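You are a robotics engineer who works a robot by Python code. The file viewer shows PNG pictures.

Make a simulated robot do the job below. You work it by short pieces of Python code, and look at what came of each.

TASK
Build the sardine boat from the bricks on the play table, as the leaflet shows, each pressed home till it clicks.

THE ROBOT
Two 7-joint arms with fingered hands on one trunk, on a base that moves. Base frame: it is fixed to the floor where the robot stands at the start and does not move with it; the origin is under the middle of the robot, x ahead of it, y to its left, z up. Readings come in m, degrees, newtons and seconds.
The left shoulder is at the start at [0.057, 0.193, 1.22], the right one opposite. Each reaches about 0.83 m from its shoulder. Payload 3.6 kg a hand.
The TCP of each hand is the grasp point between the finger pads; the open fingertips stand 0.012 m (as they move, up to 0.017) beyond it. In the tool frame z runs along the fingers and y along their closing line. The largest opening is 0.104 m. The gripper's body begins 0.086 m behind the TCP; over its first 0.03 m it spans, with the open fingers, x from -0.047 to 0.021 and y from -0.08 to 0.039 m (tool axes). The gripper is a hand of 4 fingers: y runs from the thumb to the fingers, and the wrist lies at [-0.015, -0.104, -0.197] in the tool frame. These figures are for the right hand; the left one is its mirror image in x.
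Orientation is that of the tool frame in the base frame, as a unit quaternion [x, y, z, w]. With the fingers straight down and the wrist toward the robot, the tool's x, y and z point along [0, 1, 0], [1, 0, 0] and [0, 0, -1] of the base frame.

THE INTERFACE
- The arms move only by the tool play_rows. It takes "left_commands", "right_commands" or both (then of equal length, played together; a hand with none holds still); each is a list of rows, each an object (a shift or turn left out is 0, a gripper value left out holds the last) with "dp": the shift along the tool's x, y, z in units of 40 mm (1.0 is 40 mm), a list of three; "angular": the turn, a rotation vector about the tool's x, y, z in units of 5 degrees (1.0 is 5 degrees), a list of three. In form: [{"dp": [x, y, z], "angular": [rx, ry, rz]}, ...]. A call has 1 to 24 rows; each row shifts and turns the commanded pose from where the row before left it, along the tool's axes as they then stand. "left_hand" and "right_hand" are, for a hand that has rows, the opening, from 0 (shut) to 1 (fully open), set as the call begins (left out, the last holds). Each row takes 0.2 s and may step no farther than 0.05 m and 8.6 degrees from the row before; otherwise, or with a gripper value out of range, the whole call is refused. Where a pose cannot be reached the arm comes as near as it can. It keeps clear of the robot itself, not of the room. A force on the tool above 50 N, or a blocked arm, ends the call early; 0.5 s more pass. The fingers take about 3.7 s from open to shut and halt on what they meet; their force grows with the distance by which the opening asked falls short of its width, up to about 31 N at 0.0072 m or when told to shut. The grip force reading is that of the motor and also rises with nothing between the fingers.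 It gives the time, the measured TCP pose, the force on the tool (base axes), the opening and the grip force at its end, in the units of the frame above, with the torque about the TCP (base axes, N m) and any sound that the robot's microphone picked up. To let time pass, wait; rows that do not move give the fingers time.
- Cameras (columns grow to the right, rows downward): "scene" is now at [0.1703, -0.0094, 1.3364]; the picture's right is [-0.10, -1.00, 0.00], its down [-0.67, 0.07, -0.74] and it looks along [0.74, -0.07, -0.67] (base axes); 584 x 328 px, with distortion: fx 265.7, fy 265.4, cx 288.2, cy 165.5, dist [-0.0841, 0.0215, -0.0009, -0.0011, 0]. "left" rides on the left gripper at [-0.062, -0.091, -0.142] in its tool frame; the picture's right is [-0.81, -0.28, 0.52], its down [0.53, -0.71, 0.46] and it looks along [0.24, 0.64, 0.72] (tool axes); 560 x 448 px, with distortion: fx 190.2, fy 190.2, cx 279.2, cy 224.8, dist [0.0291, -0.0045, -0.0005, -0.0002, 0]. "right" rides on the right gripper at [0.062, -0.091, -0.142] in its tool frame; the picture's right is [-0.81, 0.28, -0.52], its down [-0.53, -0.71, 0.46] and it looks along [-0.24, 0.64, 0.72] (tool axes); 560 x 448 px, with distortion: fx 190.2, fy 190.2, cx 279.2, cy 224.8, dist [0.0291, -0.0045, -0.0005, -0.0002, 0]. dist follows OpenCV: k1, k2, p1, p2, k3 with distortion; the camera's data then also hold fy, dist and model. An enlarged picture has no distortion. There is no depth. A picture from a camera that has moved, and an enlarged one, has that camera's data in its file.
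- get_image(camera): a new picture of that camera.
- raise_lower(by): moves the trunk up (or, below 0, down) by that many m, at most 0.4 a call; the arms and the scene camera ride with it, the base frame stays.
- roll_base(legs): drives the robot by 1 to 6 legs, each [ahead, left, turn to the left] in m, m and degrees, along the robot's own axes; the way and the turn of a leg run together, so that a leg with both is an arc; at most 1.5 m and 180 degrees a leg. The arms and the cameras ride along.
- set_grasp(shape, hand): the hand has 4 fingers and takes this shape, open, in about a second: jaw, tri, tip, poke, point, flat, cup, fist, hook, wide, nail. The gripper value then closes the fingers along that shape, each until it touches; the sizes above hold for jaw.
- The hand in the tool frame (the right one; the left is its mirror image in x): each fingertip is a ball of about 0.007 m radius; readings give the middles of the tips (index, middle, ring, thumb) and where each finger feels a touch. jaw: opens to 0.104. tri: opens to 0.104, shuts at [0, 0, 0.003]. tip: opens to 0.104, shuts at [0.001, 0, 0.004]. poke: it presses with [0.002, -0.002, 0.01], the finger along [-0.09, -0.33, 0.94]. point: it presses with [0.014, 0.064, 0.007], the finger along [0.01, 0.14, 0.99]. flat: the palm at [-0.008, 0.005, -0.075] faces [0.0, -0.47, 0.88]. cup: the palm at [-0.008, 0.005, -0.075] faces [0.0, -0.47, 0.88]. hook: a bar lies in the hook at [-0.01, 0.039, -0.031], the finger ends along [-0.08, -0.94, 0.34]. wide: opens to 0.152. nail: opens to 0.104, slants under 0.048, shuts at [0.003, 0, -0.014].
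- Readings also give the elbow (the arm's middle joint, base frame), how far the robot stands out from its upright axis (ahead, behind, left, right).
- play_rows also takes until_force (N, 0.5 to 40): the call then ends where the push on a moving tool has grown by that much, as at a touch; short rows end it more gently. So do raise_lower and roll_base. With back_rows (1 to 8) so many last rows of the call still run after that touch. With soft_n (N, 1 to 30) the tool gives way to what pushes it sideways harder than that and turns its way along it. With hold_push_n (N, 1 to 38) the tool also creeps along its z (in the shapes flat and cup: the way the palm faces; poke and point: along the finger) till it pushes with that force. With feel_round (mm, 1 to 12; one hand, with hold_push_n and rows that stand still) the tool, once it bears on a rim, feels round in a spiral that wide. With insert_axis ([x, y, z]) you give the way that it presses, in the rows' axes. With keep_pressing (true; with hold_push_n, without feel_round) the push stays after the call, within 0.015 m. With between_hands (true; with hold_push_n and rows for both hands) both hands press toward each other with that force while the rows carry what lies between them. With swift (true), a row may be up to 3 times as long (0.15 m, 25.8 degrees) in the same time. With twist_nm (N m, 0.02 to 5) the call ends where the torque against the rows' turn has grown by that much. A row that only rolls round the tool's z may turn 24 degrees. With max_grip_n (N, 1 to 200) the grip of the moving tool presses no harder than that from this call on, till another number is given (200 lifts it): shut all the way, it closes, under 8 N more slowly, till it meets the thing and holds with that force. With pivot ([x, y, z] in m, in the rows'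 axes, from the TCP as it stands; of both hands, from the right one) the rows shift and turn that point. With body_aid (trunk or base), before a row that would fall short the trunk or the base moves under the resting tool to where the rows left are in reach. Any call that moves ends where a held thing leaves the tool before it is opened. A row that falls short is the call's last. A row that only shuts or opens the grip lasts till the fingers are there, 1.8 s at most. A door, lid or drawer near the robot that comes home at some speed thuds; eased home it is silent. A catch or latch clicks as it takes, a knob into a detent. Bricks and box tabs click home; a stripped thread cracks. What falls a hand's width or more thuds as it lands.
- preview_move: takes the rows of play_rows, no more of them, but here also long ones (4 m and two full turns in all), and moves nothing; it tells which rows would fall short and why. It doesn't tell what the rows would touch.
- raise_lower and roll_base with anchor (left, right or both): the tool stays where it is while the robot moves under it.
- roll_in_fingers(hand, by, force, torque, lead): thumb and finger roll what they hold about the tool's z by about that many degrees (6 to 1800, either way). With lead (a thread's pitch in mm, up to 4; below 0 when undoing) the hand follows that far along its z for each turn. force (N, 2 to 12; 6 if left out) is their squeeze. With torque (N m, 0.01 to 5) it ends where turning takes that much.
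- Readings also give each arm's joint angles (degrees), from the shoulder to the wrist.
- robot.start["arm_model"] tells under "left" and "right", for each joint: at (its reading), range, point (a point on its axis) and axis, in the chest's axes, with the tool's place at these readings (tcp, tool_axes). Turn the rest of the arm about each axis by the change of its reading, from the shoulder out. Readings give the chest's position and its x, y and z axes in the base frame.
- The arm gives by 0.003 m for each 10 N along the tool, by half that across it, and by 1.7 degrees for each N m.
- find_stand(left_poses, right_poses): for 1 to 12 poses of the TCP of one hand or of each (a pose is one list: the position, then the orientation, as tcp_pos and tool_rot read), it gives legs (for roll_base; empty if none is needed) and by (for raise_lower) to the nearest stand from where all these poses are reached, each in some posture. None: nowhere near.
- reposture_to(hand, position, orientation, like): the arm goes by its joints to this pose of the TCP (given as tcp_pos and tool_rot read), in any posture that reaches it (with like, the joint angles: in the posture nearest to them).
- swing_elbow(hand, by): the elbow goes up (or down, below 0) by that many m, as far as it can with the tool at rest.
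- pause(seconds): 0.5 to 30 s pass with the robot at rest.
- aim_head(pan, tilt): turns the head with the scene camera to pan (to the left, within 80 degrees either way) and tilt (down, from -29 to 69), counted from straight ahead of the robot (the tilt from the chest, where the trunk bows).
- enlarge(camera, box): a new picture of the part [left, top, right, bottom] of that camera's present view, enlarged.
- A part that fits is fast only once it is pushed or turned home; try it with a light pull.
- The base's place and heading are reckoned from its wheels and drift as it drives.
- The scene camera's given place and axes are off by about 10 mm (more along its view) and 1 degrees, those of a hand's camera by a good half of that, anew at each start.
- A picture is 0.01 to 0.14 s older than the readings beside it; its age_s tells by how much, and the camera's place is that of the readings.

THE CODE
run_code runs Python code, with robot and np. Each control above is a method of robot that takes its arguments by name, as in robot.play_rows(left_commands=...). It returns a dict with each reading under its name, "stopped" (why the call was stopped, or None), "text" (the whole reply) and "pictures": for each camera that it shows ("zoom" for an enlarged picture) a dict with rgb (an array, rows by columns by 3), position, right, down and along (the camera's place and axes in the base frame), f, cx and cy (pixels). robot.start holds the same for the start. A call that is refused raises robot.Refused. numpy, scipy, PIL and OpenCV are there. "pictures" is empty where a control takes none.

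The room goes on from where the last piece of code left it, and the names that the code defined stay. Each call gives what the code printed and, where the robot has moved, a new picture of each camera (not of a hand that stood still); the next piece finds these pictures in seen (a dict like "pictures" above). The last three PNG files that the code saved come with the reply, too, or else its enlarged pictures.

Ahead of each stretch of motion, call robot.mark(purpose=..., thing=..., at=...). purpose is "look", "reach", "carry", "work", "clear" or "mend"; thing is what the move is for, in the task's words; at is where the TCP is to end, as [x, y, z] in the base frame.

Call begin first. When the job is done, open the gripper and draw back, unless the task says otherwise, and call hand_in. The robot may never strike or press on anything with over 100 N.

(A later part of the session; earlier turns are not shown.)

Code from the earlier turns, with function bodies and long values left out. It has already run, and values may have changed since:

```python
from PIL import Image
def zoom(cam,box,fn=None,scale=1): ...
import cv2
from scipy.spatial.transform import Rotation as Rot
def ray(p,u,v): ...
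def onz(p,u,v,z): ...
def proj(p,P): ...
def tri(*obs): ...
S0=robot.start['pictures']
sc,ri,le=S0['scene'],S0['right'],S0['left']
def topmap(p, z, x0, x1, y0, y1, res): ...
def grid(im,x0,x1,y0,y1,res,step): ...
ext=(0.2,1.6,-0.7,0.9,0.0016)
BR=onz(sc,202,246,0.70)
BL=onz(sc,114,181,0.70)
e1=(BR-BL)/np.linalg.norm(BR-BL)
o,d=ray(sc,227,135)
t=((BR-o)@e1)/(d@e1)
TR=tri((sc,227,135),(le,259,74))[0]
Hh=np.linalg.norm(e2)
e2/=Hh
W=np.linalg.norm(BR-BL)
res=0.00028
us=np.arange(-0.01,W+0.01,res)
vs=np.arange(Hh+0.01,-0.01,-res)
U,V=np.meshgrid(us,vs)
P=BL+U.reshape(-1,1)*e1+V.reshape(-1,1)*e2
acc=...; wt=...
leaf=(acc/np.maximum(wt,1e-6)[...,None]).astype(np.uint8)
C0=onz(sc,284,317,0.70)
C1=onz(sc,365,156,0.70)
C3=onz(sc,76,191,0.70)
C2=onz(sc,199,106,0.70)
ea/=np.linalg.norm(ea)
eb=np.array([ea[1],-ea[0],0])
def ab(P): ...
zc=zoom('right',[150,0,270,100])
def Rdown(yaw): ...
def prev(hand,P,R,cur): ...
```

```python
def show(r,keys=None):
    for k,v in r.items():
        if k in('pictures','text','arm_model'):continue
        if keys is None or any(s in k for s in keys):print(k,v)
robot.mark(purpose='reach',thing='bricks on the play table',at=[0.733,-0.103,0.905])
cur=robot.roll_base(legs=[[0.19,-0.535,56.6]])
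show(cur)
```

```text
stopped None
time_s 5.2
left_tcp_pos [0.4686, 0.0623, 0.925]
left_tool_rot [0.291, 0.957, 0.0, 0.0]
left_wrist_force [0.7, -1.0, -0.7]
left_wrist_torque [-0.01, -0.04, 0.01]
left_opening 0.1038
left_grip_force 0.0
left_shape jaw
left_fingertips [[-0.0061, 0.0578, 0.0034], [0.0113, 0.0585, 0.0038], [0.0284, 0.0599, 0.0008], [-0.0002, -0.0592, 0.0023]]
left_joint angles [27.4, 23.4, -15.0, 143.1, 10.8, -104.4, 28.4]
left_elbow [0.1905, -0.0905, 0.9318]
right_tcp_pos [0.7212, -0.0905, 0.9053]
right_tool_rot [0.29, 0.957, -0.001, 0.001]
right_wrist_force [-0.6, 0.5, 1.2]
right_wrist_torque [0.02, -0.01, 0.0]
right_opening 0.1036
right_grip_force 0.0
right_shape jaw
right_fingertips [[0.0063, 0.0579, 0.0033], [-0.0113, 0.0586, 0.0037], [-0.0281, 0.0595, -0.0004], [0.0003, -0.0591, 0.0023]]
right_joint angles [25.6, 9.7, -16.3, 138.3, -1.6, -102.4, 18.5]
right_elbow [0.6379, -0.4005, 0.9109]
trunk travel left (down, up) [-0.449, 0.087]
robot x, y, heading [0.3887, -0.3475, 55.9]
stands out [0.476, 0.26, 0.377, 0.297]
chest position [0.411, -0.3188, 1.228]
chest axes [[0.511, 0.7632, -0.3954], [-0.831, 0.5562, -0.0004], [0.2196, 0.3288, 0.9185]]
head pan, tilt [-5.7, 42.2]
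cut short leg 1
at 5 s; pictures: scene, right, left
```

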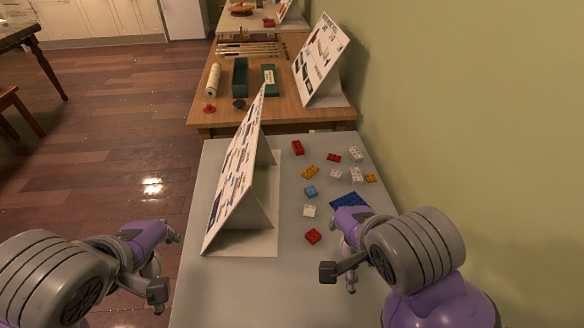

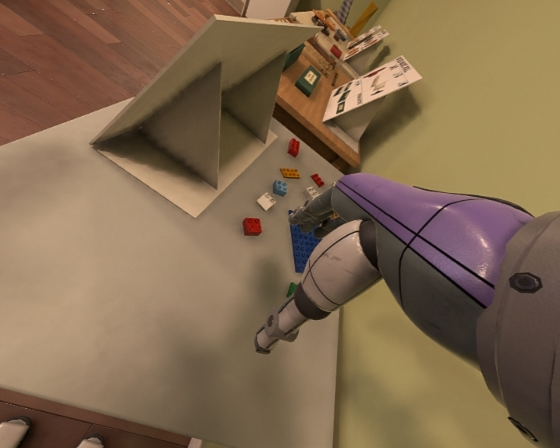

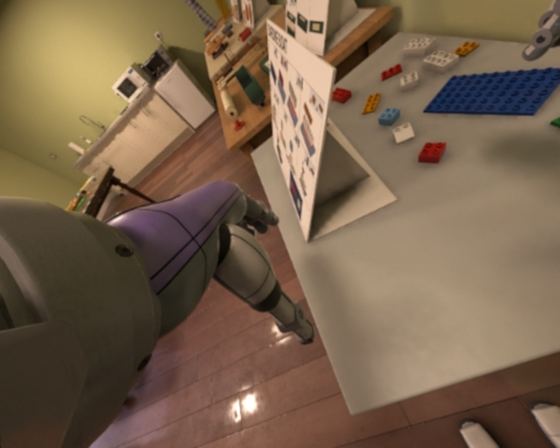

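```python
print(cur['text'][:600]);print(cur['text'][-400:])
print(ab(cur['robot x, y, heading'][:2]))
S1=dict(seen);cur1=cur
Z1=zoom('scene',[275,132,385,194],'a.png',2);Z2=zoom('scene',[275,183,385,248],'b.png',2)
Z3=zoom('left',[325,25,560,170],'c.png',2)
```

```text
time_s: 5.2
left_tcp_pos: [0.4686, 0.0623, 0.925]
left_tool_rot: [0.291, 0.957, 0.0, 0.0]
left_wrist_force: [0.7, -1.0, -0.7]
left_wrist_torque: [-0.01, -0.04, 0.01]
left_opening: 0.1038
left_grip_force: 0.0
left_shape: jaw
left_fingertips: [[-0.0061, 0.0578, 0.0034], [0.0113, 0.0585, 0.0038], [0.0284, 0.0599, 0.0008], [-0.0002, -0.0592, 0.0023]]
left_joint angles: [27.4, 23.4, -15.0, 143.1, 10.8, -104.4, 28.4]
left_elbow: [0.1905, -0.0905, 0.9318]
right_tcp_pos: [0.7212, -0.0905, 0.9053]
right_tool_rot: [0.29, 0.957, -0.001, 0.001]
right_wrist_force: [-0.6, 0.5, 1.2]
right_wrist_torque: [0.02
ngles: [25.6, 9.7, -16.3, 138.3, -1.6, -102.4, 18.5]
right_elbow: [0.6379, -0.4005, 0.9109]
trunk travel left (down, up): [-0.449, 0.087]
robot x, y, heading: [0.3887, -0.3475, 55.9]
stands out: [0.476, 0.26, 0.377, 0.297]
chest position: [0.411, -0.3188, 1.228]
chest axes: [[0.511, 0.7632, -0.3954], [-0.831, 0.5562, -0.0004], [0.2196, 0.3288, 0.9185]]
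head pan, tilt: [-5.7, 42.2]
cut short: leg 1
[-0.262  0.197  0.7  ]
at 5 s; pictures: a.png, b.png, c.png
```

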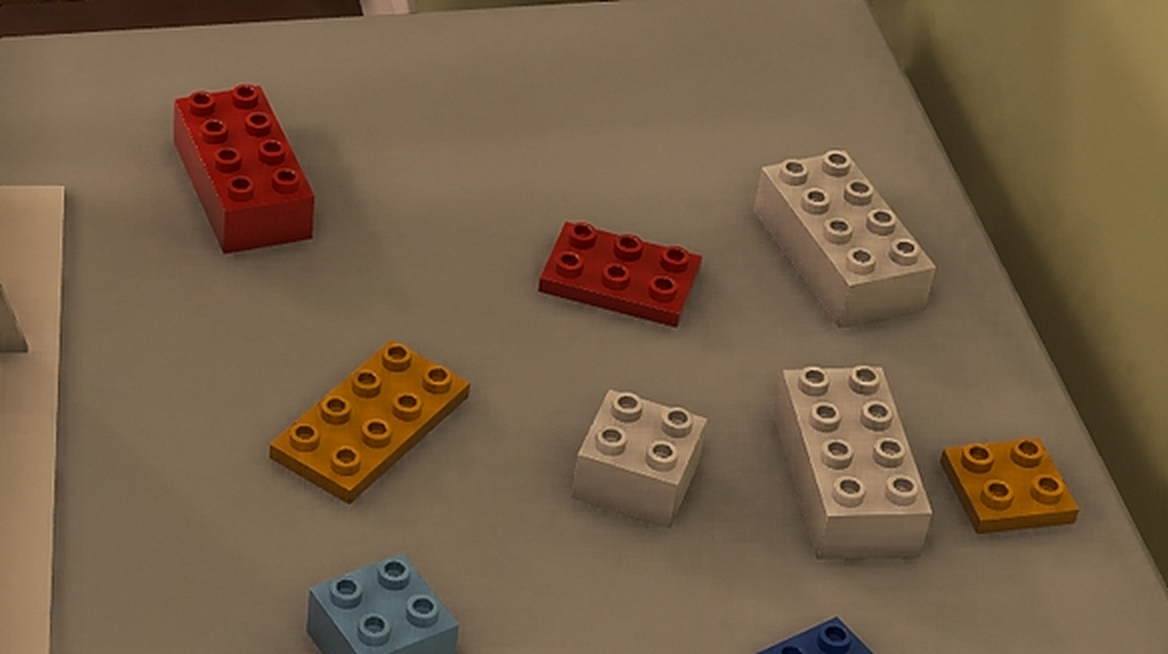

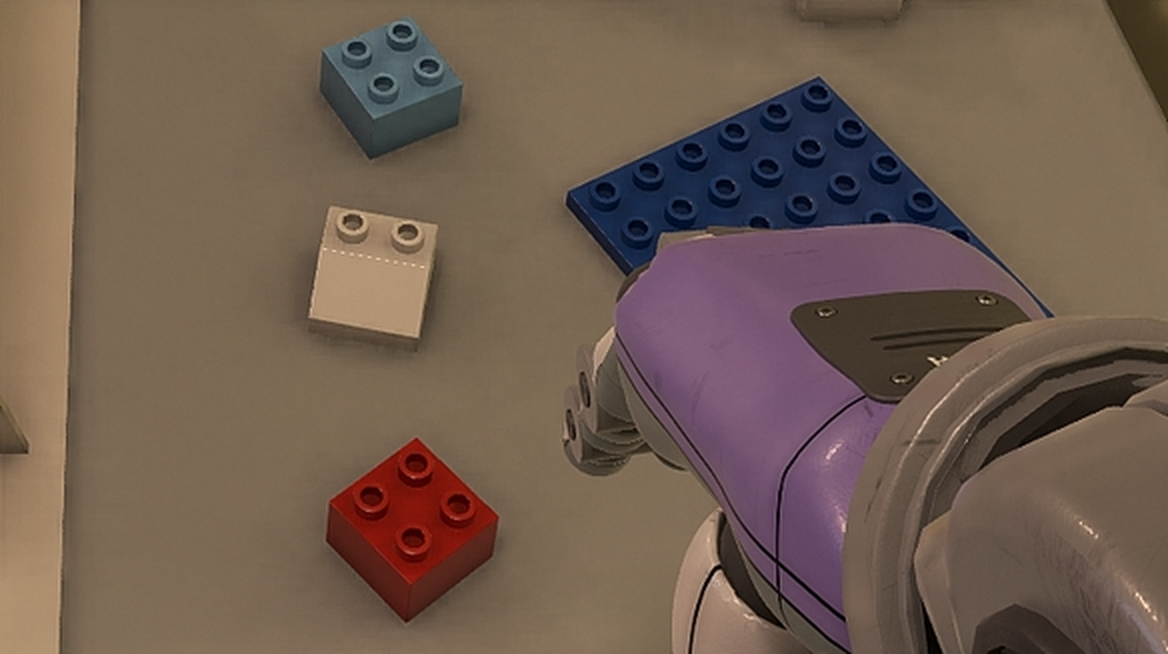

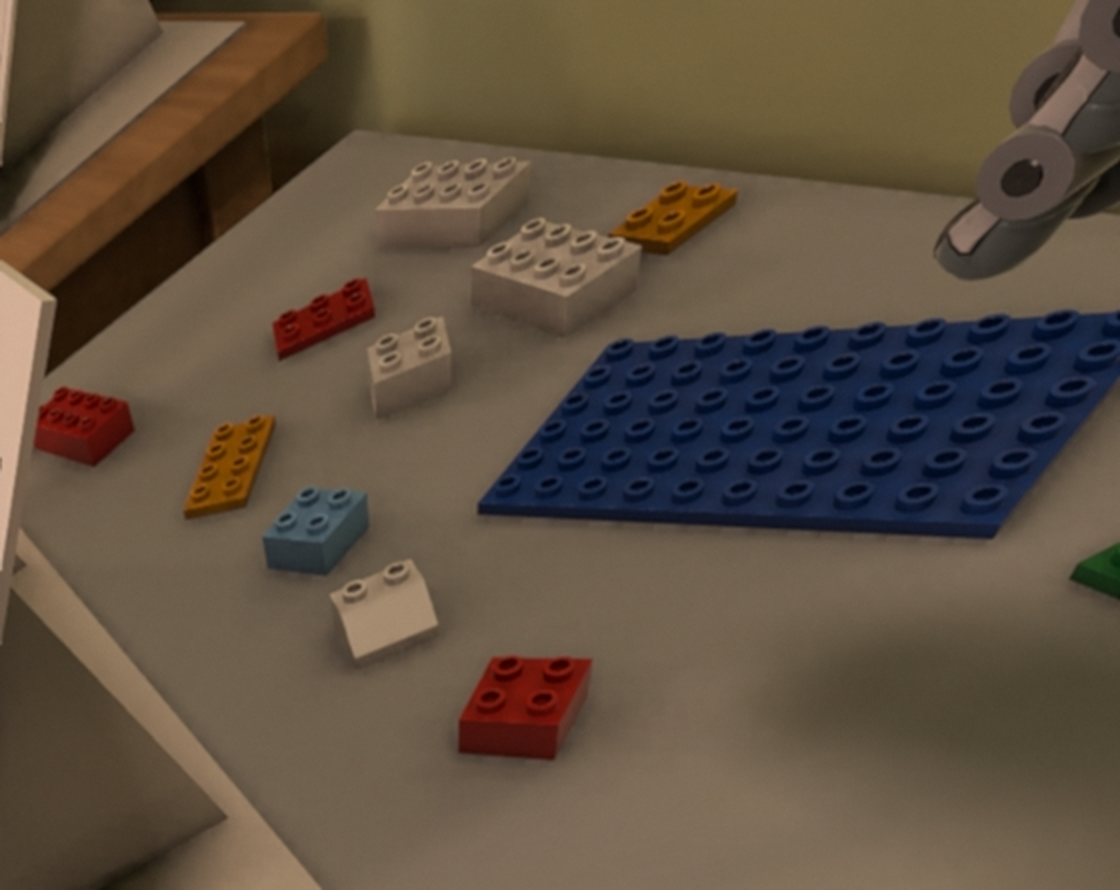

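```python
Z4=zoom('right',[235,130,345,240],'a.png',2);Z5=zoom('right',[230,205,350,305],'b.png',2)
Z6=zoom('right',[0,300,360,448],'c.png',2)
```

```text
at 5 s; pictures: a.png, b.png, c.png
```

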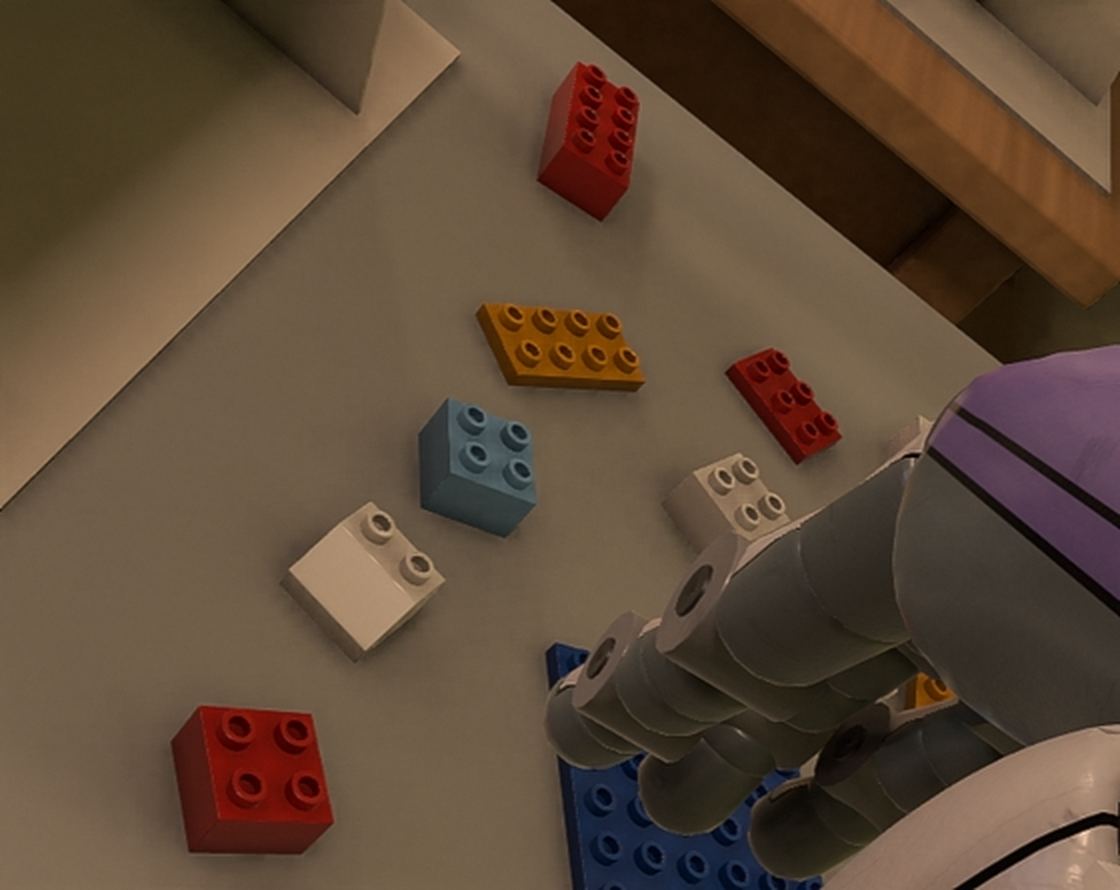

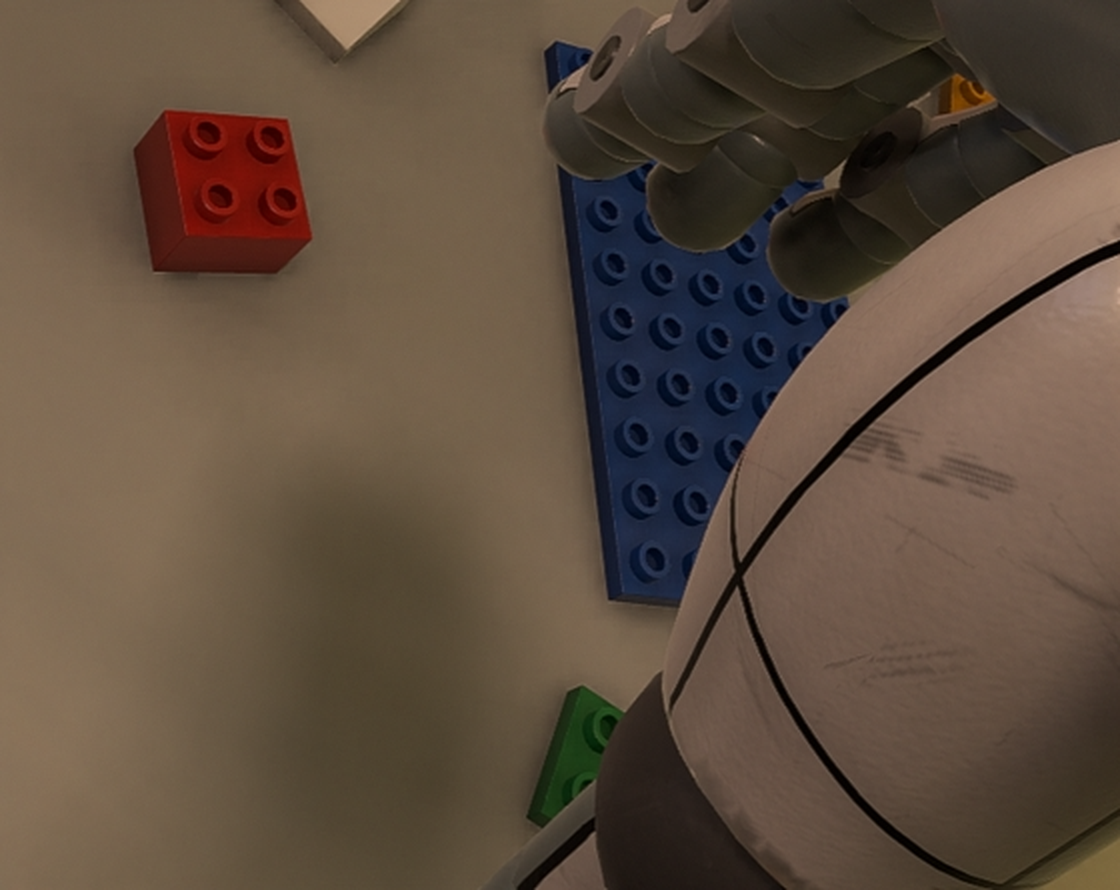

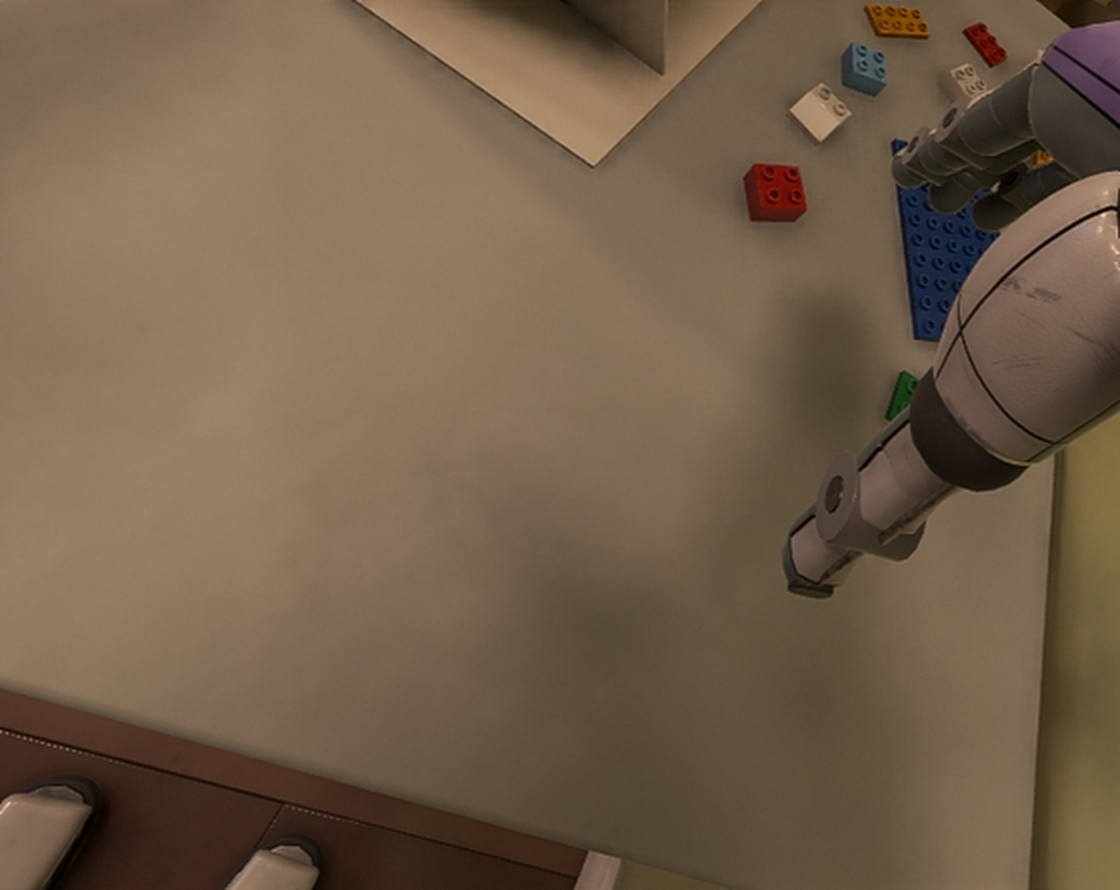

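```python
from scipy.optimize import least_squares
PIT=0.016;HB=0.0192;HP=0.0064;HS=0.0036
SPEC=dict(plate=(10,6,HP),red24=(4,2,HB),red22=(2,2,HB),w24a=(4,2,HB),w24b=(4,2,HB),or22=(2,2,HP),or24=(4,2,HP),green=(2,2,HP),slope=(2,2,HB),w22=(2,2,HB),blue=(2,2,HB),red23=(3,2,HP),black=(1,1,HB))
def studs(n,s=1.0):
    nx,ny,h=SPEC[n]
    P=[[(i-(nx-1)/2)*PIT,(j-(ny-1)/2)*PIT,h+HS] for i in range(nx) for j in range(ny) if not(n=='slope' and i==0)]
    return np.array(P)*s
def Rz(d): return Rot.from_euler('z',d,degrees=True)
def corr(p,e):
    # e: camera-frame shift (m) and rotation vector (rad)
    M=np.array([p['right'],p['down'],p['along']],float).T
    u,_,vt=np.linalg.svd(M);M=u@vt
    q=dict(p);q['position']=np.array(p['position'])+M@e[:3]
    M2=M@Rot.from_rotvec(e[3:6]).as_matrix();q['right'],q['down'],q['along']=M2.T
    return q
CL=[('scene',Z1,dict(red24=[(201,100),(245,93),(214,127),(258,120),(227,156),(271,149),(240,185),(285,178)],
red23=[(582,231),(628,243),(675,256),(569,261),(615,273),(662,286)],
w24a=[(793,168),(836,159),(815,197),(858,188),(838,227),(881,218),(861,257),(905,248)],
or24=[(396,353),(437,376),(366,379),(407,403),(335,406),(376,429),(303,433),(345,457)],
w22=[(626,402),(677,417),(611,436),(662,452)],
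w24b=[(813,377),(864,376),(825,413),(876,412),(837,450),(888,449),(849,487),(901,486)],
or22=[(977,454),(1027,449),(997,491),(1047,486)],blue=[(346,588),(394,570),(374,625),(423,606)])),
('scene',Z2,dict(blue=[(356,50),(402,33),(383,85),(428,67)],slope=[(351,223),(407,233)],red22=[(415,464),(371,498),(457,505),(413,540)],
plate=[(604,190),(648,172),(691,152),(733,133),(775,113),(816,94),(637,230),(681,209),(724,188),(766,168),(809,148),(850,129),(885,164),(844,184),(801,205),(921,201)])),
('left',Z3,dict(red22=[(508,665),(559,666),(490,697),(542,698)],slope=[(354,588),(397,570)],blue=[(308,494),(340,495),(284,520),(317,521)],
plate=[(507,485),(549,485),(592,486),(638,487),(688,488),(740,489),(795,491),(854,492),(918,493),(985,495),(619,346),(663,344),(711,341),(761,338),(813,335),(868,332),(928,328),(989,324),(1056,320),(1014,459),(1043,423),(1072,388),(1101,354)],
or22=[(674,189),(707,191),(637,216),(671,218)],w22=[(387,343),(428,325),(390,360),(431,343)])),
('right',Z4,dict(red22=[(236,727),(294,733),(248,787),(306,790)],slope=[(378,524),(417,566)],blue=[(472,416),(516,434),(475,454),(519,472)],
or24=[(513,315),(545,318),(578,321),(610,324),(529,351),(563,353),(596,356),(628,359)],
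red24=[(595,74),(628,97),(592,94),(626,117),(589,116),(623,138),(585,138),(619,160)],w22=[(722,478),(745,466),(748,515),(771,503)],
red23=[(760,367),(779,360),(784,398),(803,391),(809,431),(828,424)])),
('right',Z5,dict(red22=[(206,134),(269,140),(219,198),(283,202)],
plate=[(606,211),(613,263),(620,318),(628,375),(636,435),(644,496),(652,560),(660,274),(668,328),(677,385),(685,443),(694,503),(707,285),(716,338),(725,394),(752,296),(762,348)]))]
CL=[(c,p,{n:(np.array(v,float)+.5)/2-.5 for n,v in d.items()}) for c,p,d in CL]
POSE={}
for c,p,d in CL[:2]:
    for n,uv in d.items():
        if n=='plate':continue
        P=np.array([onz(p,u,v,0.70+SPEC[n][2]+HS) for u,v in uv]);m=P.mean(0);S=studs(n);Sm=S.mean(0)
        rng=np.arange(0,110,1.) if n=='slope' else np.arange(-40,140,1.)
        y=min(rng,key=lambda y:np.linalg.norm((Rz(y).apply(S-Sm)+m)[:,None]-P[None],axis=2).min(0).sum())
        o=m-Rz(y).apply(Sm);POSE[n]=np.array([o[0],o[1],y])
CAM=dict(scene=np.zeros(6),left=np.zeros(6),right=np.zeros(6));ZT=0.70;SC=1.0
SIG=dict(scene=np.r_[.007,.007,.012,[np.radians(.8)]*3],left=np.r_[.004,.004,.007,[np.radians(.5)]*3],right=np.r_[.004,.004,.007,[np.radians(.5)]*3])
def ba(fixs=False):
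    global ZT,SC
    names=list(POSE);cams=list(CAM)
    A=[]
    for c,p,d in CL:
        for n,uv in d.items():
            if n not in POSE:continue
            q=proj(corr(p,CAM[c]),Rz(POSE[n][2]).apply(studs(n,SC))+[POSE[n][0],POSE[n][1],ZT])
            if n!='plate':q=q-q.mean(0)+uv.mean(0)
            A.append((c,p,n,uv,np.linalg.norm(q[:,None]-uv[None],axis=2).argmin(0)))
    def un(x):return x[0],x[1],{c:x[2+6*i:8+6*i] for i,c in enumerate(cams)},{n:x[20+3*i:23+3*i] for i,n in enumerate(names)}
    def f(x):
        zt,s,C,Pz=un(x);r=[[(s-1)*(1e5 if fixs else 1)]]
        for c,p,n,uv,ix in A:
            r.append(((proj(corr(p,C[c]),Rz(Pz[n][2]).apply(studs(n,s)[ix])+[Pz[n][0],Pz[n][1],zt])-uv)/0.4).ravel())
        for c in cams:r.append(C[c]/SIG[c])
        return np.concatenate(r)
    x0=np.concatenate([[ZT,SC]]+[CAM[c] for c in cams]+[POSE[n] for n in names])
    s=least_squares(f,x0,x_scale='jac');ZT,SC,C,Pz=un(s.x);CAM.update(C);POSE.update(Pz)
    sd=np.sqrt(np.diag(np.linalg.inv(s.jac.T@s.jac)))
    print('rms',np.sqrt(np.mean(s.fun**2))*.4,'zt',ZT,sd[0],'scale',SC,sd[1])
ba()
q=corr(Z3,CAM['left']);uv=CL[2][2]['plate'];A_,B_,D_=[onz(q,*uv[i],ZT+.01) for i in(0,9,10)]
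c=(B_+D_)/2;POSE['plate']=np.array([c[0],c[1],np.degrees(np.arctan2(*(A_-B_)[1::-1]))])
ba();ba(True)
for c in CAM:print(c,np.round(CAM[c][:3]*1000,1),np.round(np.degrees(CAM[c][3:]),2))
for n in POSE:print(n,np.round(POSE[n],4),ab(POSE[n][:2])[:2])
s1,l1,r1=[corr(S1[c],CAM[c]) for c in('scene','left','right')]
z6=corr(Z6,CAM['right'])
print('corner',ab(onz(l1,352,414,ZT)),'edge',ab(onz(l1,558,356,ZT)),ab(onz(z6,0,344,ZT)),ab(onz(z6,290,425,ZT)))
print('wall edge',ab(onz(z6,516,440,ZT)),ab(onz(z6,527,235,ZT)),ab(onz(corr(Z1,CAM['scene']),583,295,ZT)),ab(onz(s1,357,131,ZT)))
print('baseboard',ab(onz(z6,290,437,0)),ab(onz(corr(Z1,CAM['scene']),181,5,0)))
print('leaflet',[ (ab(P),e) for P,e in [tri((s1,252,175),(r1,215,15),(l1,335,66)),tri((s1,265,82),(r1,322,27),(l1,267,19))]],ab(onz(s1,277,257,ZT)),ab(onz(s1,281,150,ZT)),ab(onz(s1,201,255,ZT)))
```

```text
rms 0.3133378463841043 zt 0.7033827557200628 0.011793677500696837 scale 1.0514697400763087 0.028594945703500466
rms 0.320070079138759 zt 0.7050861202927391 0.011708656234368313 scale 1.0387391903700929 0.027756123655408145
rms 0.32139583649638587 zt 0.7205787296344525 0.003734979772257777 scale 1.0000000050390982 9.999999349549025e-06
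scene [-0.  -0.2  9.7] [-0.5   0.33 -0.29]
left [  1.3  -3.6 -10.3] [ 0.12 -0.09 -0.48]
right [-4.8 -0.1  1.5] [0.14 0.24 0.38]
red24 [ 1.0004  0.341  65.3038] [0.649 0.328]
red23 [  1.0673   0.2249 117.4287] [0.589 0.448]
w24a [ 1.1329  0.1862 67.7033] [0.593 0.524]
or24 [0.9543 0.2261 9.9007] [0.528 0.353]
w22 [ 1.0022  0.1571 26.5355] [0.497 0.431]
w24b [ 1.0516  0.1151 52.8792] [0.489 0.495]
or22 [  1.0874   0.0809 -30.7944] [0.48  0.544]
blue [  0.8928   0.156  -12.6583] [0.435 0.34 ]
slope [ 0.8389  0.1058 37.4632] [0.364 0.323]
red22 [ 0.791   0.039  -0.1647] [0.282 0.32 ]
plate [9.39800e-01 7.60000e-03 7.95179e+01] [0.337 0.461]
corner [-0.009 -0.015  0.721] edge [-0.013  0.215  0.721] [-0.009  0.182  0.721] [-0.01   0.364  0.721]
wall edge [0.018 0.581 0.721] [0.212 0.58  0.721] [0.435 0.579 0.721] [0.744 0.58  0.721]
baseboard [-0.153  0.593  0.   ] [1.739 0.598 0.   ]
leaflet [(array([0.253, 0.182, 0.985]), [0.0084, 0.0065, 0.0058]), (array([0.653, 0.223, 0.984]), [0.001, 0.0006, 0.0012])] [0.238 0.222 0.721] [0.653 0.268 0.721] [0.261 0.033 0.721]
at 5 s; pictures: none, as the robot has not moved
```

```python
from scipy.spatial.transform import Slerp
from scipy.interpolate import PchipInterpolator
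def pose(h,c=None):
    c=c or cur;return np.array(c[h+'_tcp_pos'],float),Rot.from_quat(c[h+'_tool_rot'])
def AB(a,b,z): P=C0+a*ea+b*eb;P[2]=z;return P
def rows_from(p0,R0,Ps,Rs):
    rows=[]
    for p,R in zip(Ps,Rs):
        rows.append(dict(dp=[float(v) for v in R0.inv().apply(p-p0)/0.04],angular=[float(v) for v in np.degrees((R0.inv()*R).as_rotvec())/5]));p0,R0=p,R
    return rows
def plan(h,wps,step=0.03,astep=7.0,start=None,nmin=2):
    p0,R0=start or pose(h)
    P=np.array([p0]+[np.array(w[0],float) for w in wps]);R=Rot.concatenate([R0]+[w[1] for w in wps])
    d=[max(np.linalg.norm(P[i+1]-P[i])/step,np.degrees((R[i].inv()*R[i+1]).magnitude())/astep,0.5) for i in range(len(wps))]
    t=np.r_[0,np.cumsum(d)];fp=PchipInterpolator(t,P);fr=Slerp(t,R)
    n=max(nmin,int(np.ceil(t[-1]))+1)
    w=np.ones(n)
    if n>=3:w[0]=w[-1]=0.5
    s=np.clip(np.cumsum(w)/w.sum()*t[-1],0,t[-1])
    return rows_from(p0,R0,fp(s),fr(s)),fp(s),fr(s)
def brief(r,h='right'):
    p,R=pose(h,r);y=R.apply([0,1,0]);z=R.apply([0,0,1])
    print('t',r['time_s'],'stop',r['stopped'],'tcp',p,'ab',ab(p),'yaw %.1f tilt %.1f'%(np.degrees(np.arctan2(y[1],y[0])),np.degrees(np.arccos(-z[2]))),'F',r[h+'_wrist_force'],'T',r[h+'_wrist_torque'],'open',r[h+'_opening'],'grip',r[h+'_grip_force'])
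    print('  q',r[h+'_joint angles'],'elbow',ab(r[h+'_elbow']),'out',r.get('stands out'),'tips',r[h+'_fingertips'])
    for k,v in r.items():
        if k not in robot.start:print('  *',k,v)
def go(h,wps,opening=None,step=0.03,astep=7.0,nmin=2,start=None,**kw):
    global cur
    rows,_,_=plan(h,wps,step,astep,nmin=nmin,start=start)
    for i in range(0,len(rows),24):
        a={h+'_commands':rows[i:i+24]}
        if opening is not None:a[h+'_hand']=float(opening)
        cur=robot.play_rows(**a,**kw)
        if cur['stopped']:break
    brief(cur,h);return cur
def RB(x,y,z):
    X,Y,H=cur['robot x, y, heading'];return np.array([X,Y,0])+Rz(H).apply([x,y,z])
tgt=RB(0.28,0.36,0.97);wps=[(tgt,Rdown(55.9-75))]
rows,_,_=plan('left',wps)
pv=robot.preview_move(left_commands=rows);print(pv.keys(),pv['text'])
if 'every row is in reach' in pv['text']:
    robot.mark(purpose='clear',thing='leaflet',at=tgt.tolist())
    go('left',wps)
```

```text
dict_keys(['stopped', 'text', 'left hand would fall short', 'left fingertips at the last pose, as now bent (base frame)', 'pictures']) left hand would fall short: row 2, 3, 4, 5, 6, 7, 8, 9, 10, 11, 12 (row 2: joint 4 at its end (1 is at the shoulder); short by 0.021 m and 7.0 degrees; another posture of the arm reaches the last pose; with body_aid the robot looks for a place from which the rows are in reach)
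left fingertips at the last pose, as now bent (base frame): [[0.301, 0.061, 0.966], [0.308, 0.077, 0.965], [0.314, 0.093, 0.969], [0.193, 0.105, 0.967]]
at 5 s; pictures: scene
```

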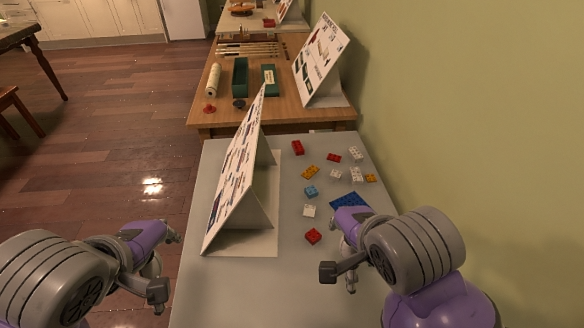

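```python
tgt=RB(0.28,0.36,0.95);wps=[(RB(0.365,0.26,0.93),Rdown(55.9-38)),(tgt,Rdown(55.9-75))]
rows,_,_=plan('left',wps)
pv=robot.preview_move(left_commands=rows);print(pv['text'])
if 'every row is in reach' in pv['text']:
    robot.mark(purpose='clear',thing='leaflet',at=tgt.tolist())
    go('left',wps)
```

```text
every row is in reach
left fingertips at the last pose, as now bent (base frame): [[0.301, 0.061, 0.946], [0.308, 0.077, 0.945], [0.314, 0.093, 0.949], [0.193, 0.105, 0.947]]
t 8.1 stop None tcp [0.2486 0.0872 0.9496] ab [ 0.023 -0.159  0.95 ] yaw -19.0 tilt 0.3 F [-0.1, 0.2, -0.5] T [0.0, 0.01, -0.04] open 0.1038 grip 0.1
  q [-2.5, 51.7, 40.2, 118.7, 98.3, -98.1, -63.8] elbow [-0.259 -0.245  1.05 ] out [0.476, 0.26, 0.554, 0.297] tips [[-0.0061, 0.0578, 0.0034], [0.0113, 0.0585, 0.0038], [0.0284, 0.0599, 0.0008], [-0.0002, -0.0592, 0.0023]]
  * left joints allow a turn about the tool's z of [150.0, -70.0]
at 8 s; pictures: scene, left
```

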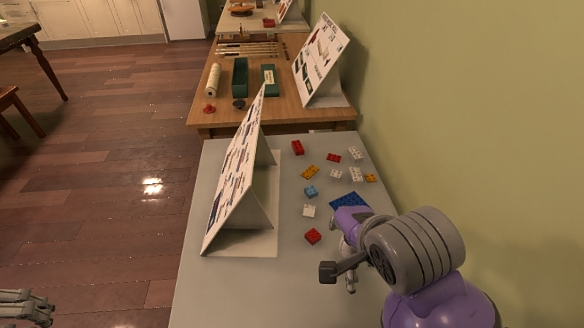

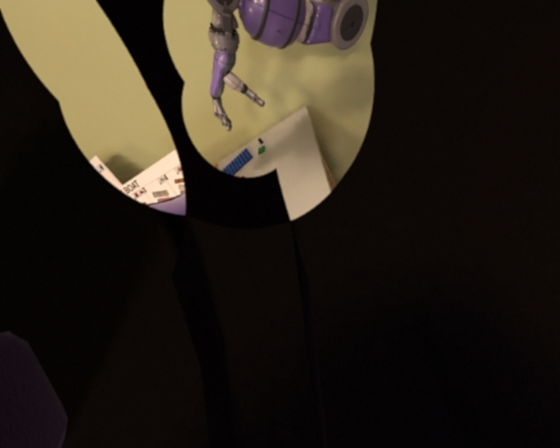

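```python
robot.mark(purpose='look',thing='bricks and the edge of the play table',at=cur['right_tcp_pos'])
cur=robot.aim_head(pan=-15,tilt=62)
show(cur,['head','chest','stands'])
print({k:v for k,v in robot.get_image(camera='scene')['pictures']['scene'].items() if k!='rgb'})
```

```text
robot x, y, heading [0.3889, -0.3475, 55.9]
stands out [0.476, 0.26, 0.554, 0.297]
chest position [0.4127, -0.3191, 1.2281]
chest axes [[0.511, 0.7636, -0.3947], [-0.8311, 0.5561, 0.0], [0.2195, 0.3281, 0.9188]]
head pan, tilt [-14.9, 62.0]
{'position': array([ 0.4863, -0.2404,  1.3079]), 'right': array([ 0.6595, -0.7517,  0.    ]), 'down': array([-0.6636, -0.5822, -0.4698]), 'along': array([ 0.3531,  0.3098, -0.8828]), 'f': 265.7, 'cx': 288.2, 'cy': 165.5, 'fy': 265.4, 'dist': array([-0.0841,  0.0215, -0.0009, -0.0011,  0.    ]), 'model': 'radial', 'age_s': 0.024}
at 9 s; pictures: scene
```

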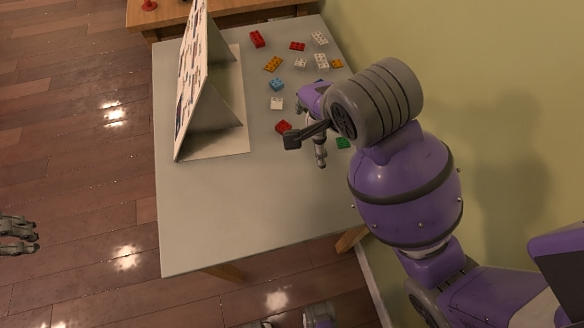

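```python
import re
zoom('scene',[220,270,360,328],'a.png',2)
Z7=zoom('scene',[230,22,360,95],'b.png',2)
for x in np.arange(0.67,0.86,0.01):
    t=prev('right',RB(x,-0.178,0.732),Rdown(55.9),cur)
    m=re.search(r'trunk moved by (\S+)',t);print(round(x,2),m.group(1) if m else t[:25],'base' in t.split('\n')[0],end=' | ')
AM=robot.start['arm_model']['right']
def fk(q):
    R=np.eye(3);t=np.zeros(3);pts=[]
    for i in range(7):
        p=np.array(AM['point'][i]);pts.append(R@p+t)
        Ri=Rot.from_rotvec(np.array(AM['axis'][i])*np.radians(q[i]-AM['at'][i])).as_matrix()
        t=t+R@(p-Ri@p);R=R@Ri
    return R@np.array(AM['tcp'])+t,R@np.array(AM['tool_axes']).T,np.array(pts)
CH=np.array(cur['chest axes']).T;CP=np.array(cur['chest position'])
p,R,pts=fk(cur['right_joint angles']);print();print(CH@p+CP,cur['right_tcp_pos'],[ab(CH@x+CP) for x in pts],ab(cur['right_elbow']))
s2=corr(seen['scene'],CAM['scene'])
print('baseboard',[ab(onz(s2,u,v,0)) for u,v in[(356,256),(383,326)]],'table',ab(onz(s2,162,277,ZT)),ab(onz(s2,360,224,ZT)),'legs',ab(onz(s2,238,282,0)),ab(onz(s2,338,254,0)))
```

```text
0.67 every row is in reach
rig False | 0.68 every row is in reach
rig False | 0.69 every row is in reach
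rig False | 0.7 -0.1 False | 0.71 -0.1 False | 0.72 -0.15 False | 0.73 -0.15 False | 0.74 -0.2 False | 0.75 -0.2 False | 0.76 -0.25 False | 0.77 -0.25 False | 0.78 -0.3 False | 0.79 -0.2 False | 0.8 -0.35 False | 0.81 -0.25 False | 0.82 -0.3 False | 0.83 -0.3 False | 0.84 -0.35 False | 0.85 -0.4 False | 
[ 0.72148564 -0.09168848  0.90565473] [0.7207, -0.0909, 0.9051] [array([-0.208,  0.326,  1.22 ]), array([-0.208,  0.394,  1.22 ]), array([-0.205,  0.41 ,  1.128]), array([-0.169,  0.439,  0.913]), array([-0.09 ,  0.408,  0.96 ]), array([0.03 , 0.348, 1.103]), array([0.063, 0.348, 1.059])] [-0.169  0.437  0.914]
baseboard [array([-0.017,  0.592,  0.   ]), array([-0.33 ,  0.599,  0.   ])] table [-0.008 -0.015  0.721] [-0.009  0.42   0.721] legs [0.017 0.03  0.   ] [0.016 0.512 0.   ]
at 9 s; pictures: scene, a.png, b.png
```

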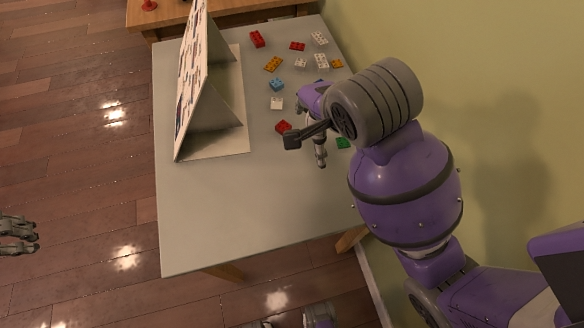

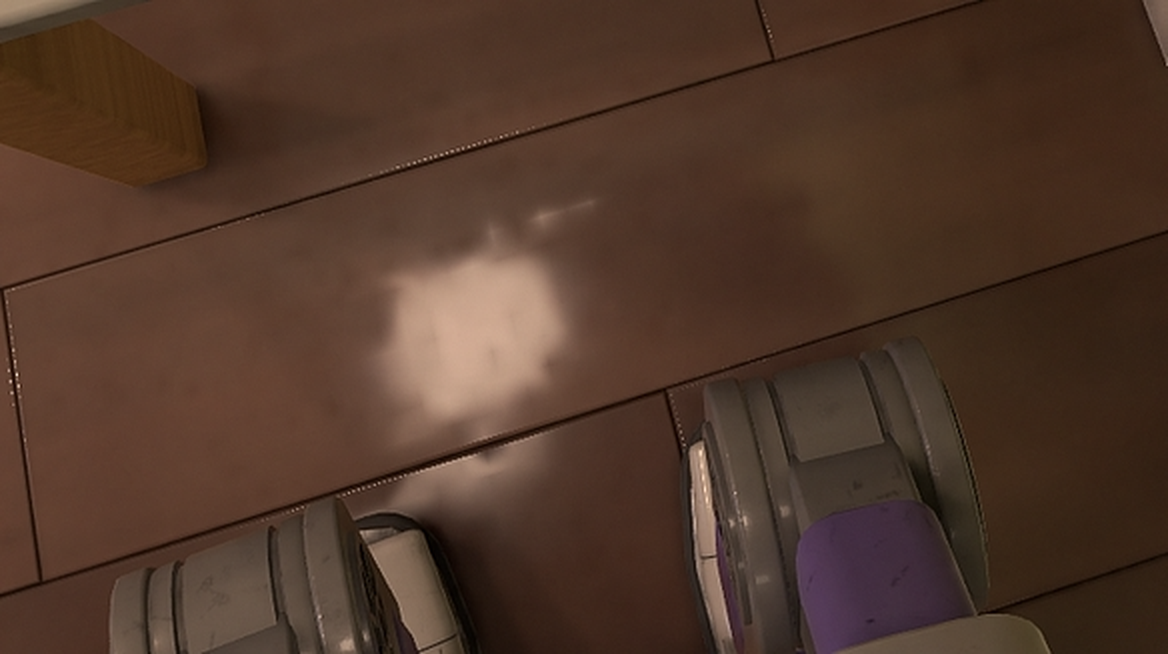

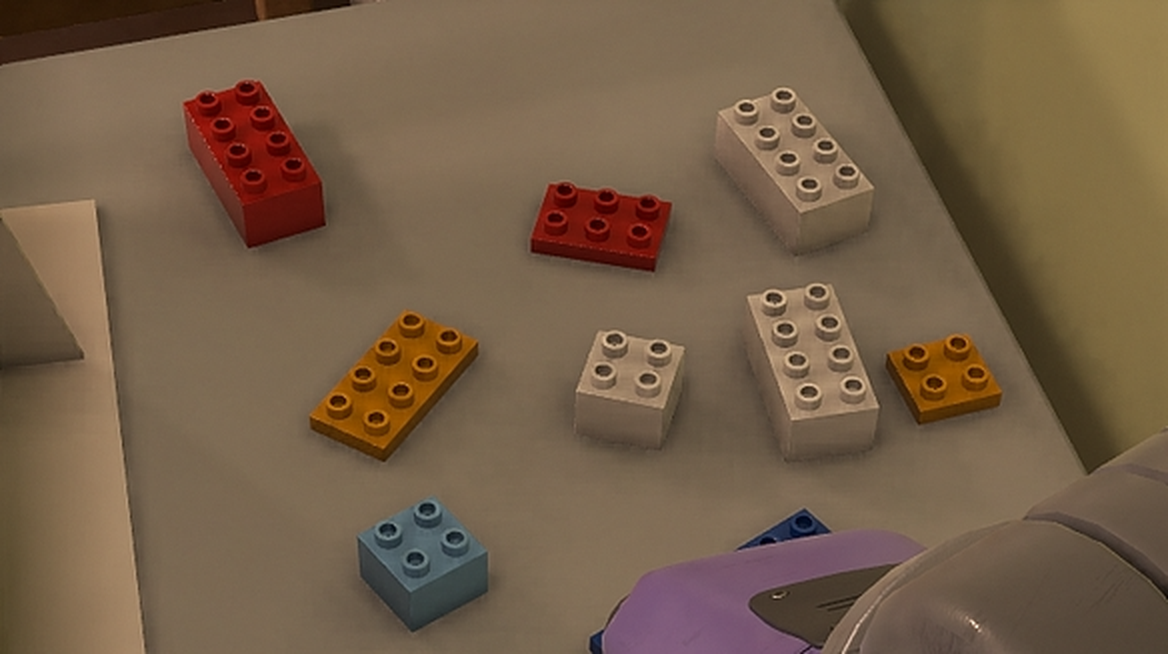

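```python
zk=corr(zoom('scene',[220,270,360,328]),CAM['scene'])
for z in (0.4,0.5):
    print(z,[ab(onz(zk,u/2,v/2,z)) for u,v in[(112,580),(335,497),(705,382),(915,338),(988,560)]])
for z in (0.55,0.6,0.7,0.72):print('cover',ab(onz(zk,480,308,z)))
zl=zoom('scene',[150,250,270,310],'a.png',2)
Image.fromarray(S0['right']['rgb'][220:340,110:300]).resize((1140,720),Image.LANCZOS).save('b.png')
Image.fromarray(S0['left']['rgb'][230:330,370:500]).resize((1040,800),Image.LANCZOS).save('c.png')
```

```text
0.4 [array([-0.149,  0.05 ,  0.4  ]), array([-0.145,  0.132,  0.4  ]), array([-0.145,  0.272,  0.4  ]), array([-0.152,  0.352,  0.4  ]), array([-0.226,  0.354,  0.4  ])]
0.5 [array([-0.145,  0.069,  0.5  ]), array([-0.142,  0.142,  0.5  ]), array([-0.142,  0.267,  0.5  ]), array([-0.148,  0.338,  0.5  ]), array([-0.213,  0.339,  0.5  ])]
cover [-0.218  0.319  0.55 ]
cover [-0.211  0.312  0.6  ]
cover [-0.197  0.299  0.7  ]
cover [-0.195  0.296  0.72 ]
at 9 s; pictures: a.png, b.png, c.png
```

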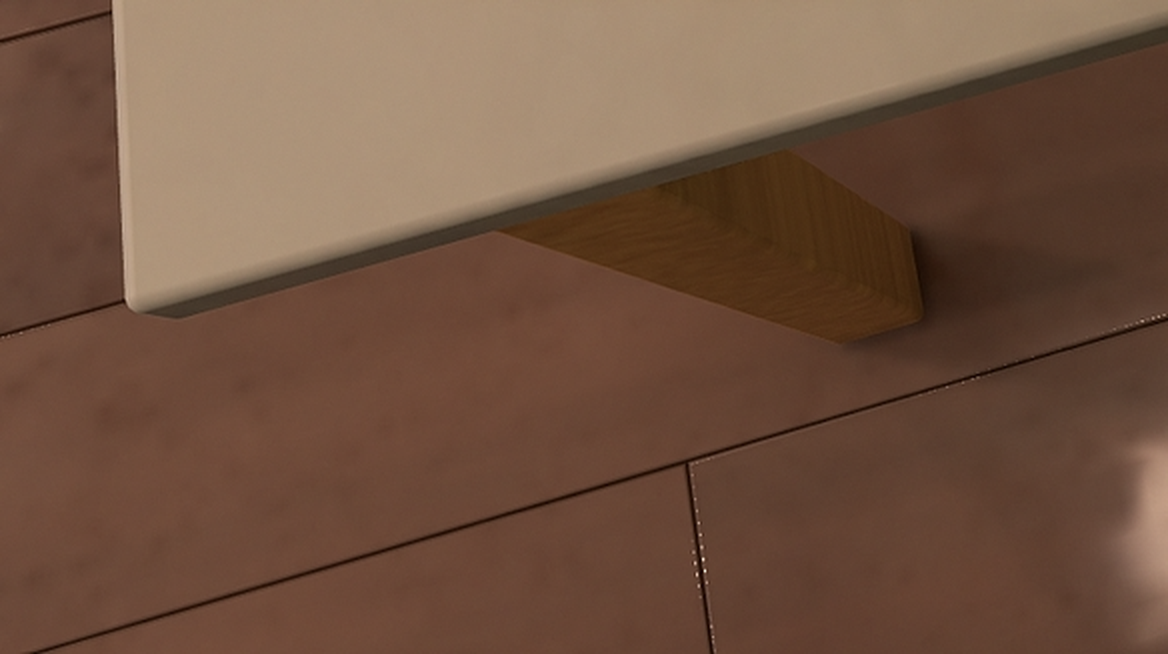

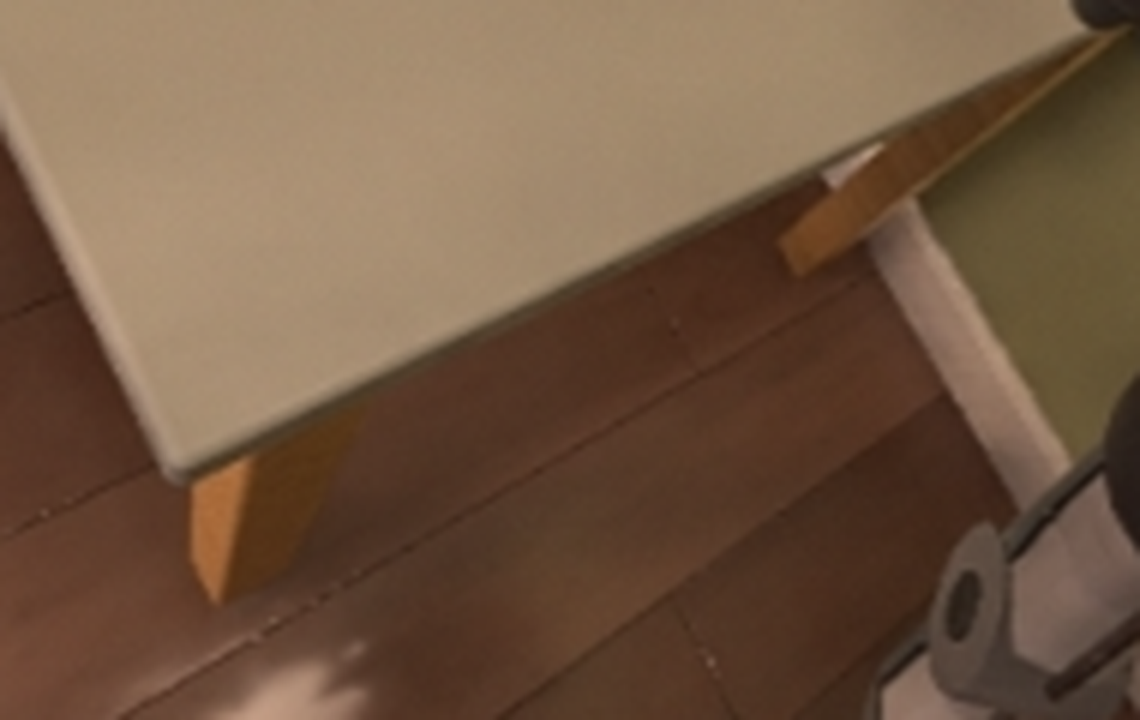

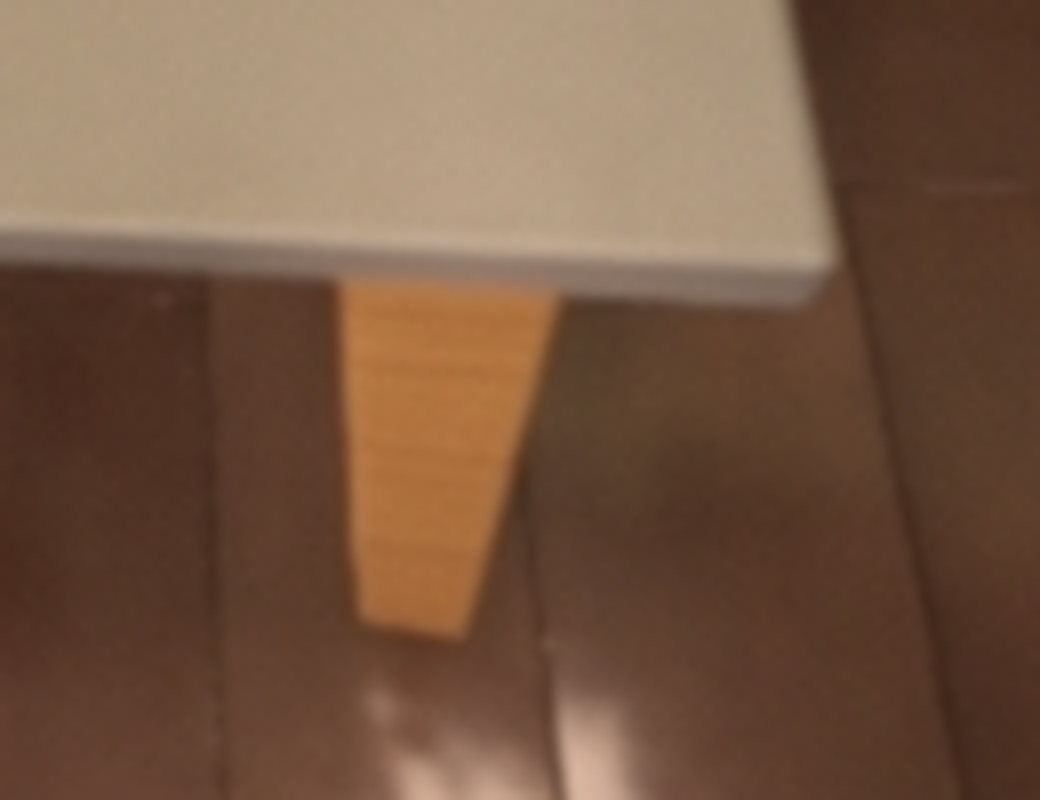

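```python
cur2=cur;S2=dict(seen)
robot.mark(purpose='reach',thing='red 2x4 brick',at=AB(0.28,0.372,0.905).tolist())
cur=robot.roll_base(legs=[[0.145,-0.035,0.7]])
brief(cur);print(cur['robot x, y, heading'],ab(cur['robot x, y, heading'][:2]))
cur=robot.set_grasp(shape='tri',hand='right');brief(cur)
```

```text
t 13.7 stop stopped in leg 1: the robot was blocked (the scanner: something stands in the base's way); the commanded pose is now the measured one tcp [ 0.7734 -0.0397  0.9057] ab [0.206 0.348 0.906] yaw 56.6 tilt 0.1 F [-0.1, 0.0, 0.2] T [0.02, 0.01, 0.02] open 0.1036 grip 0.2
  q [25.5, 9.7, -16.3, 138.2, -1.6, -102.3, 18.5] elbow [-0.094  0.455  0.915] out [0.476, 0.26, 0.554, 0.297] tips [[0.0063, 0.0579, 0.0033], [-0.0113, 0.0586, 0.0037], [-0.0281, 0.0595, -0.0004], [0.0003, -0.0591, 0.0023]]
  * stops so far 1
  * stopped in leg 1 the robot was blocked (the scanner: something stands in the base's way); the commanded pose is now the measured one
[0.4458, -0.304, 56.8] [-0.195  0.221  0.7  ]
t 14.6 stop None tcp [ 0.7734 -0.0397  0.9057] ab [0.206 0.348 0.906] yaw 56.6 tilt 0.1 F [-0.3, -0.2, 0.7] T [-0.01, 0.02, -0.02] open 0.1019 grip 0.0
  q [25.5, 9.7, -16.3, 138.2, -1.6, -102.3, 18.5] elbow [-0.094  0.455  0.915] out [0.476, 0.26, 0.554, 0.297] tips [[0.0093, 0.0581, 0.0023], [-0.0094, 0.0582, 0.0039], [-0.0247, -0.0067, -0.0513], [0.0003, -0.0591, 0.0023]]
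  * stops so far 1
at 15 s; pictures: scene, right, left
```

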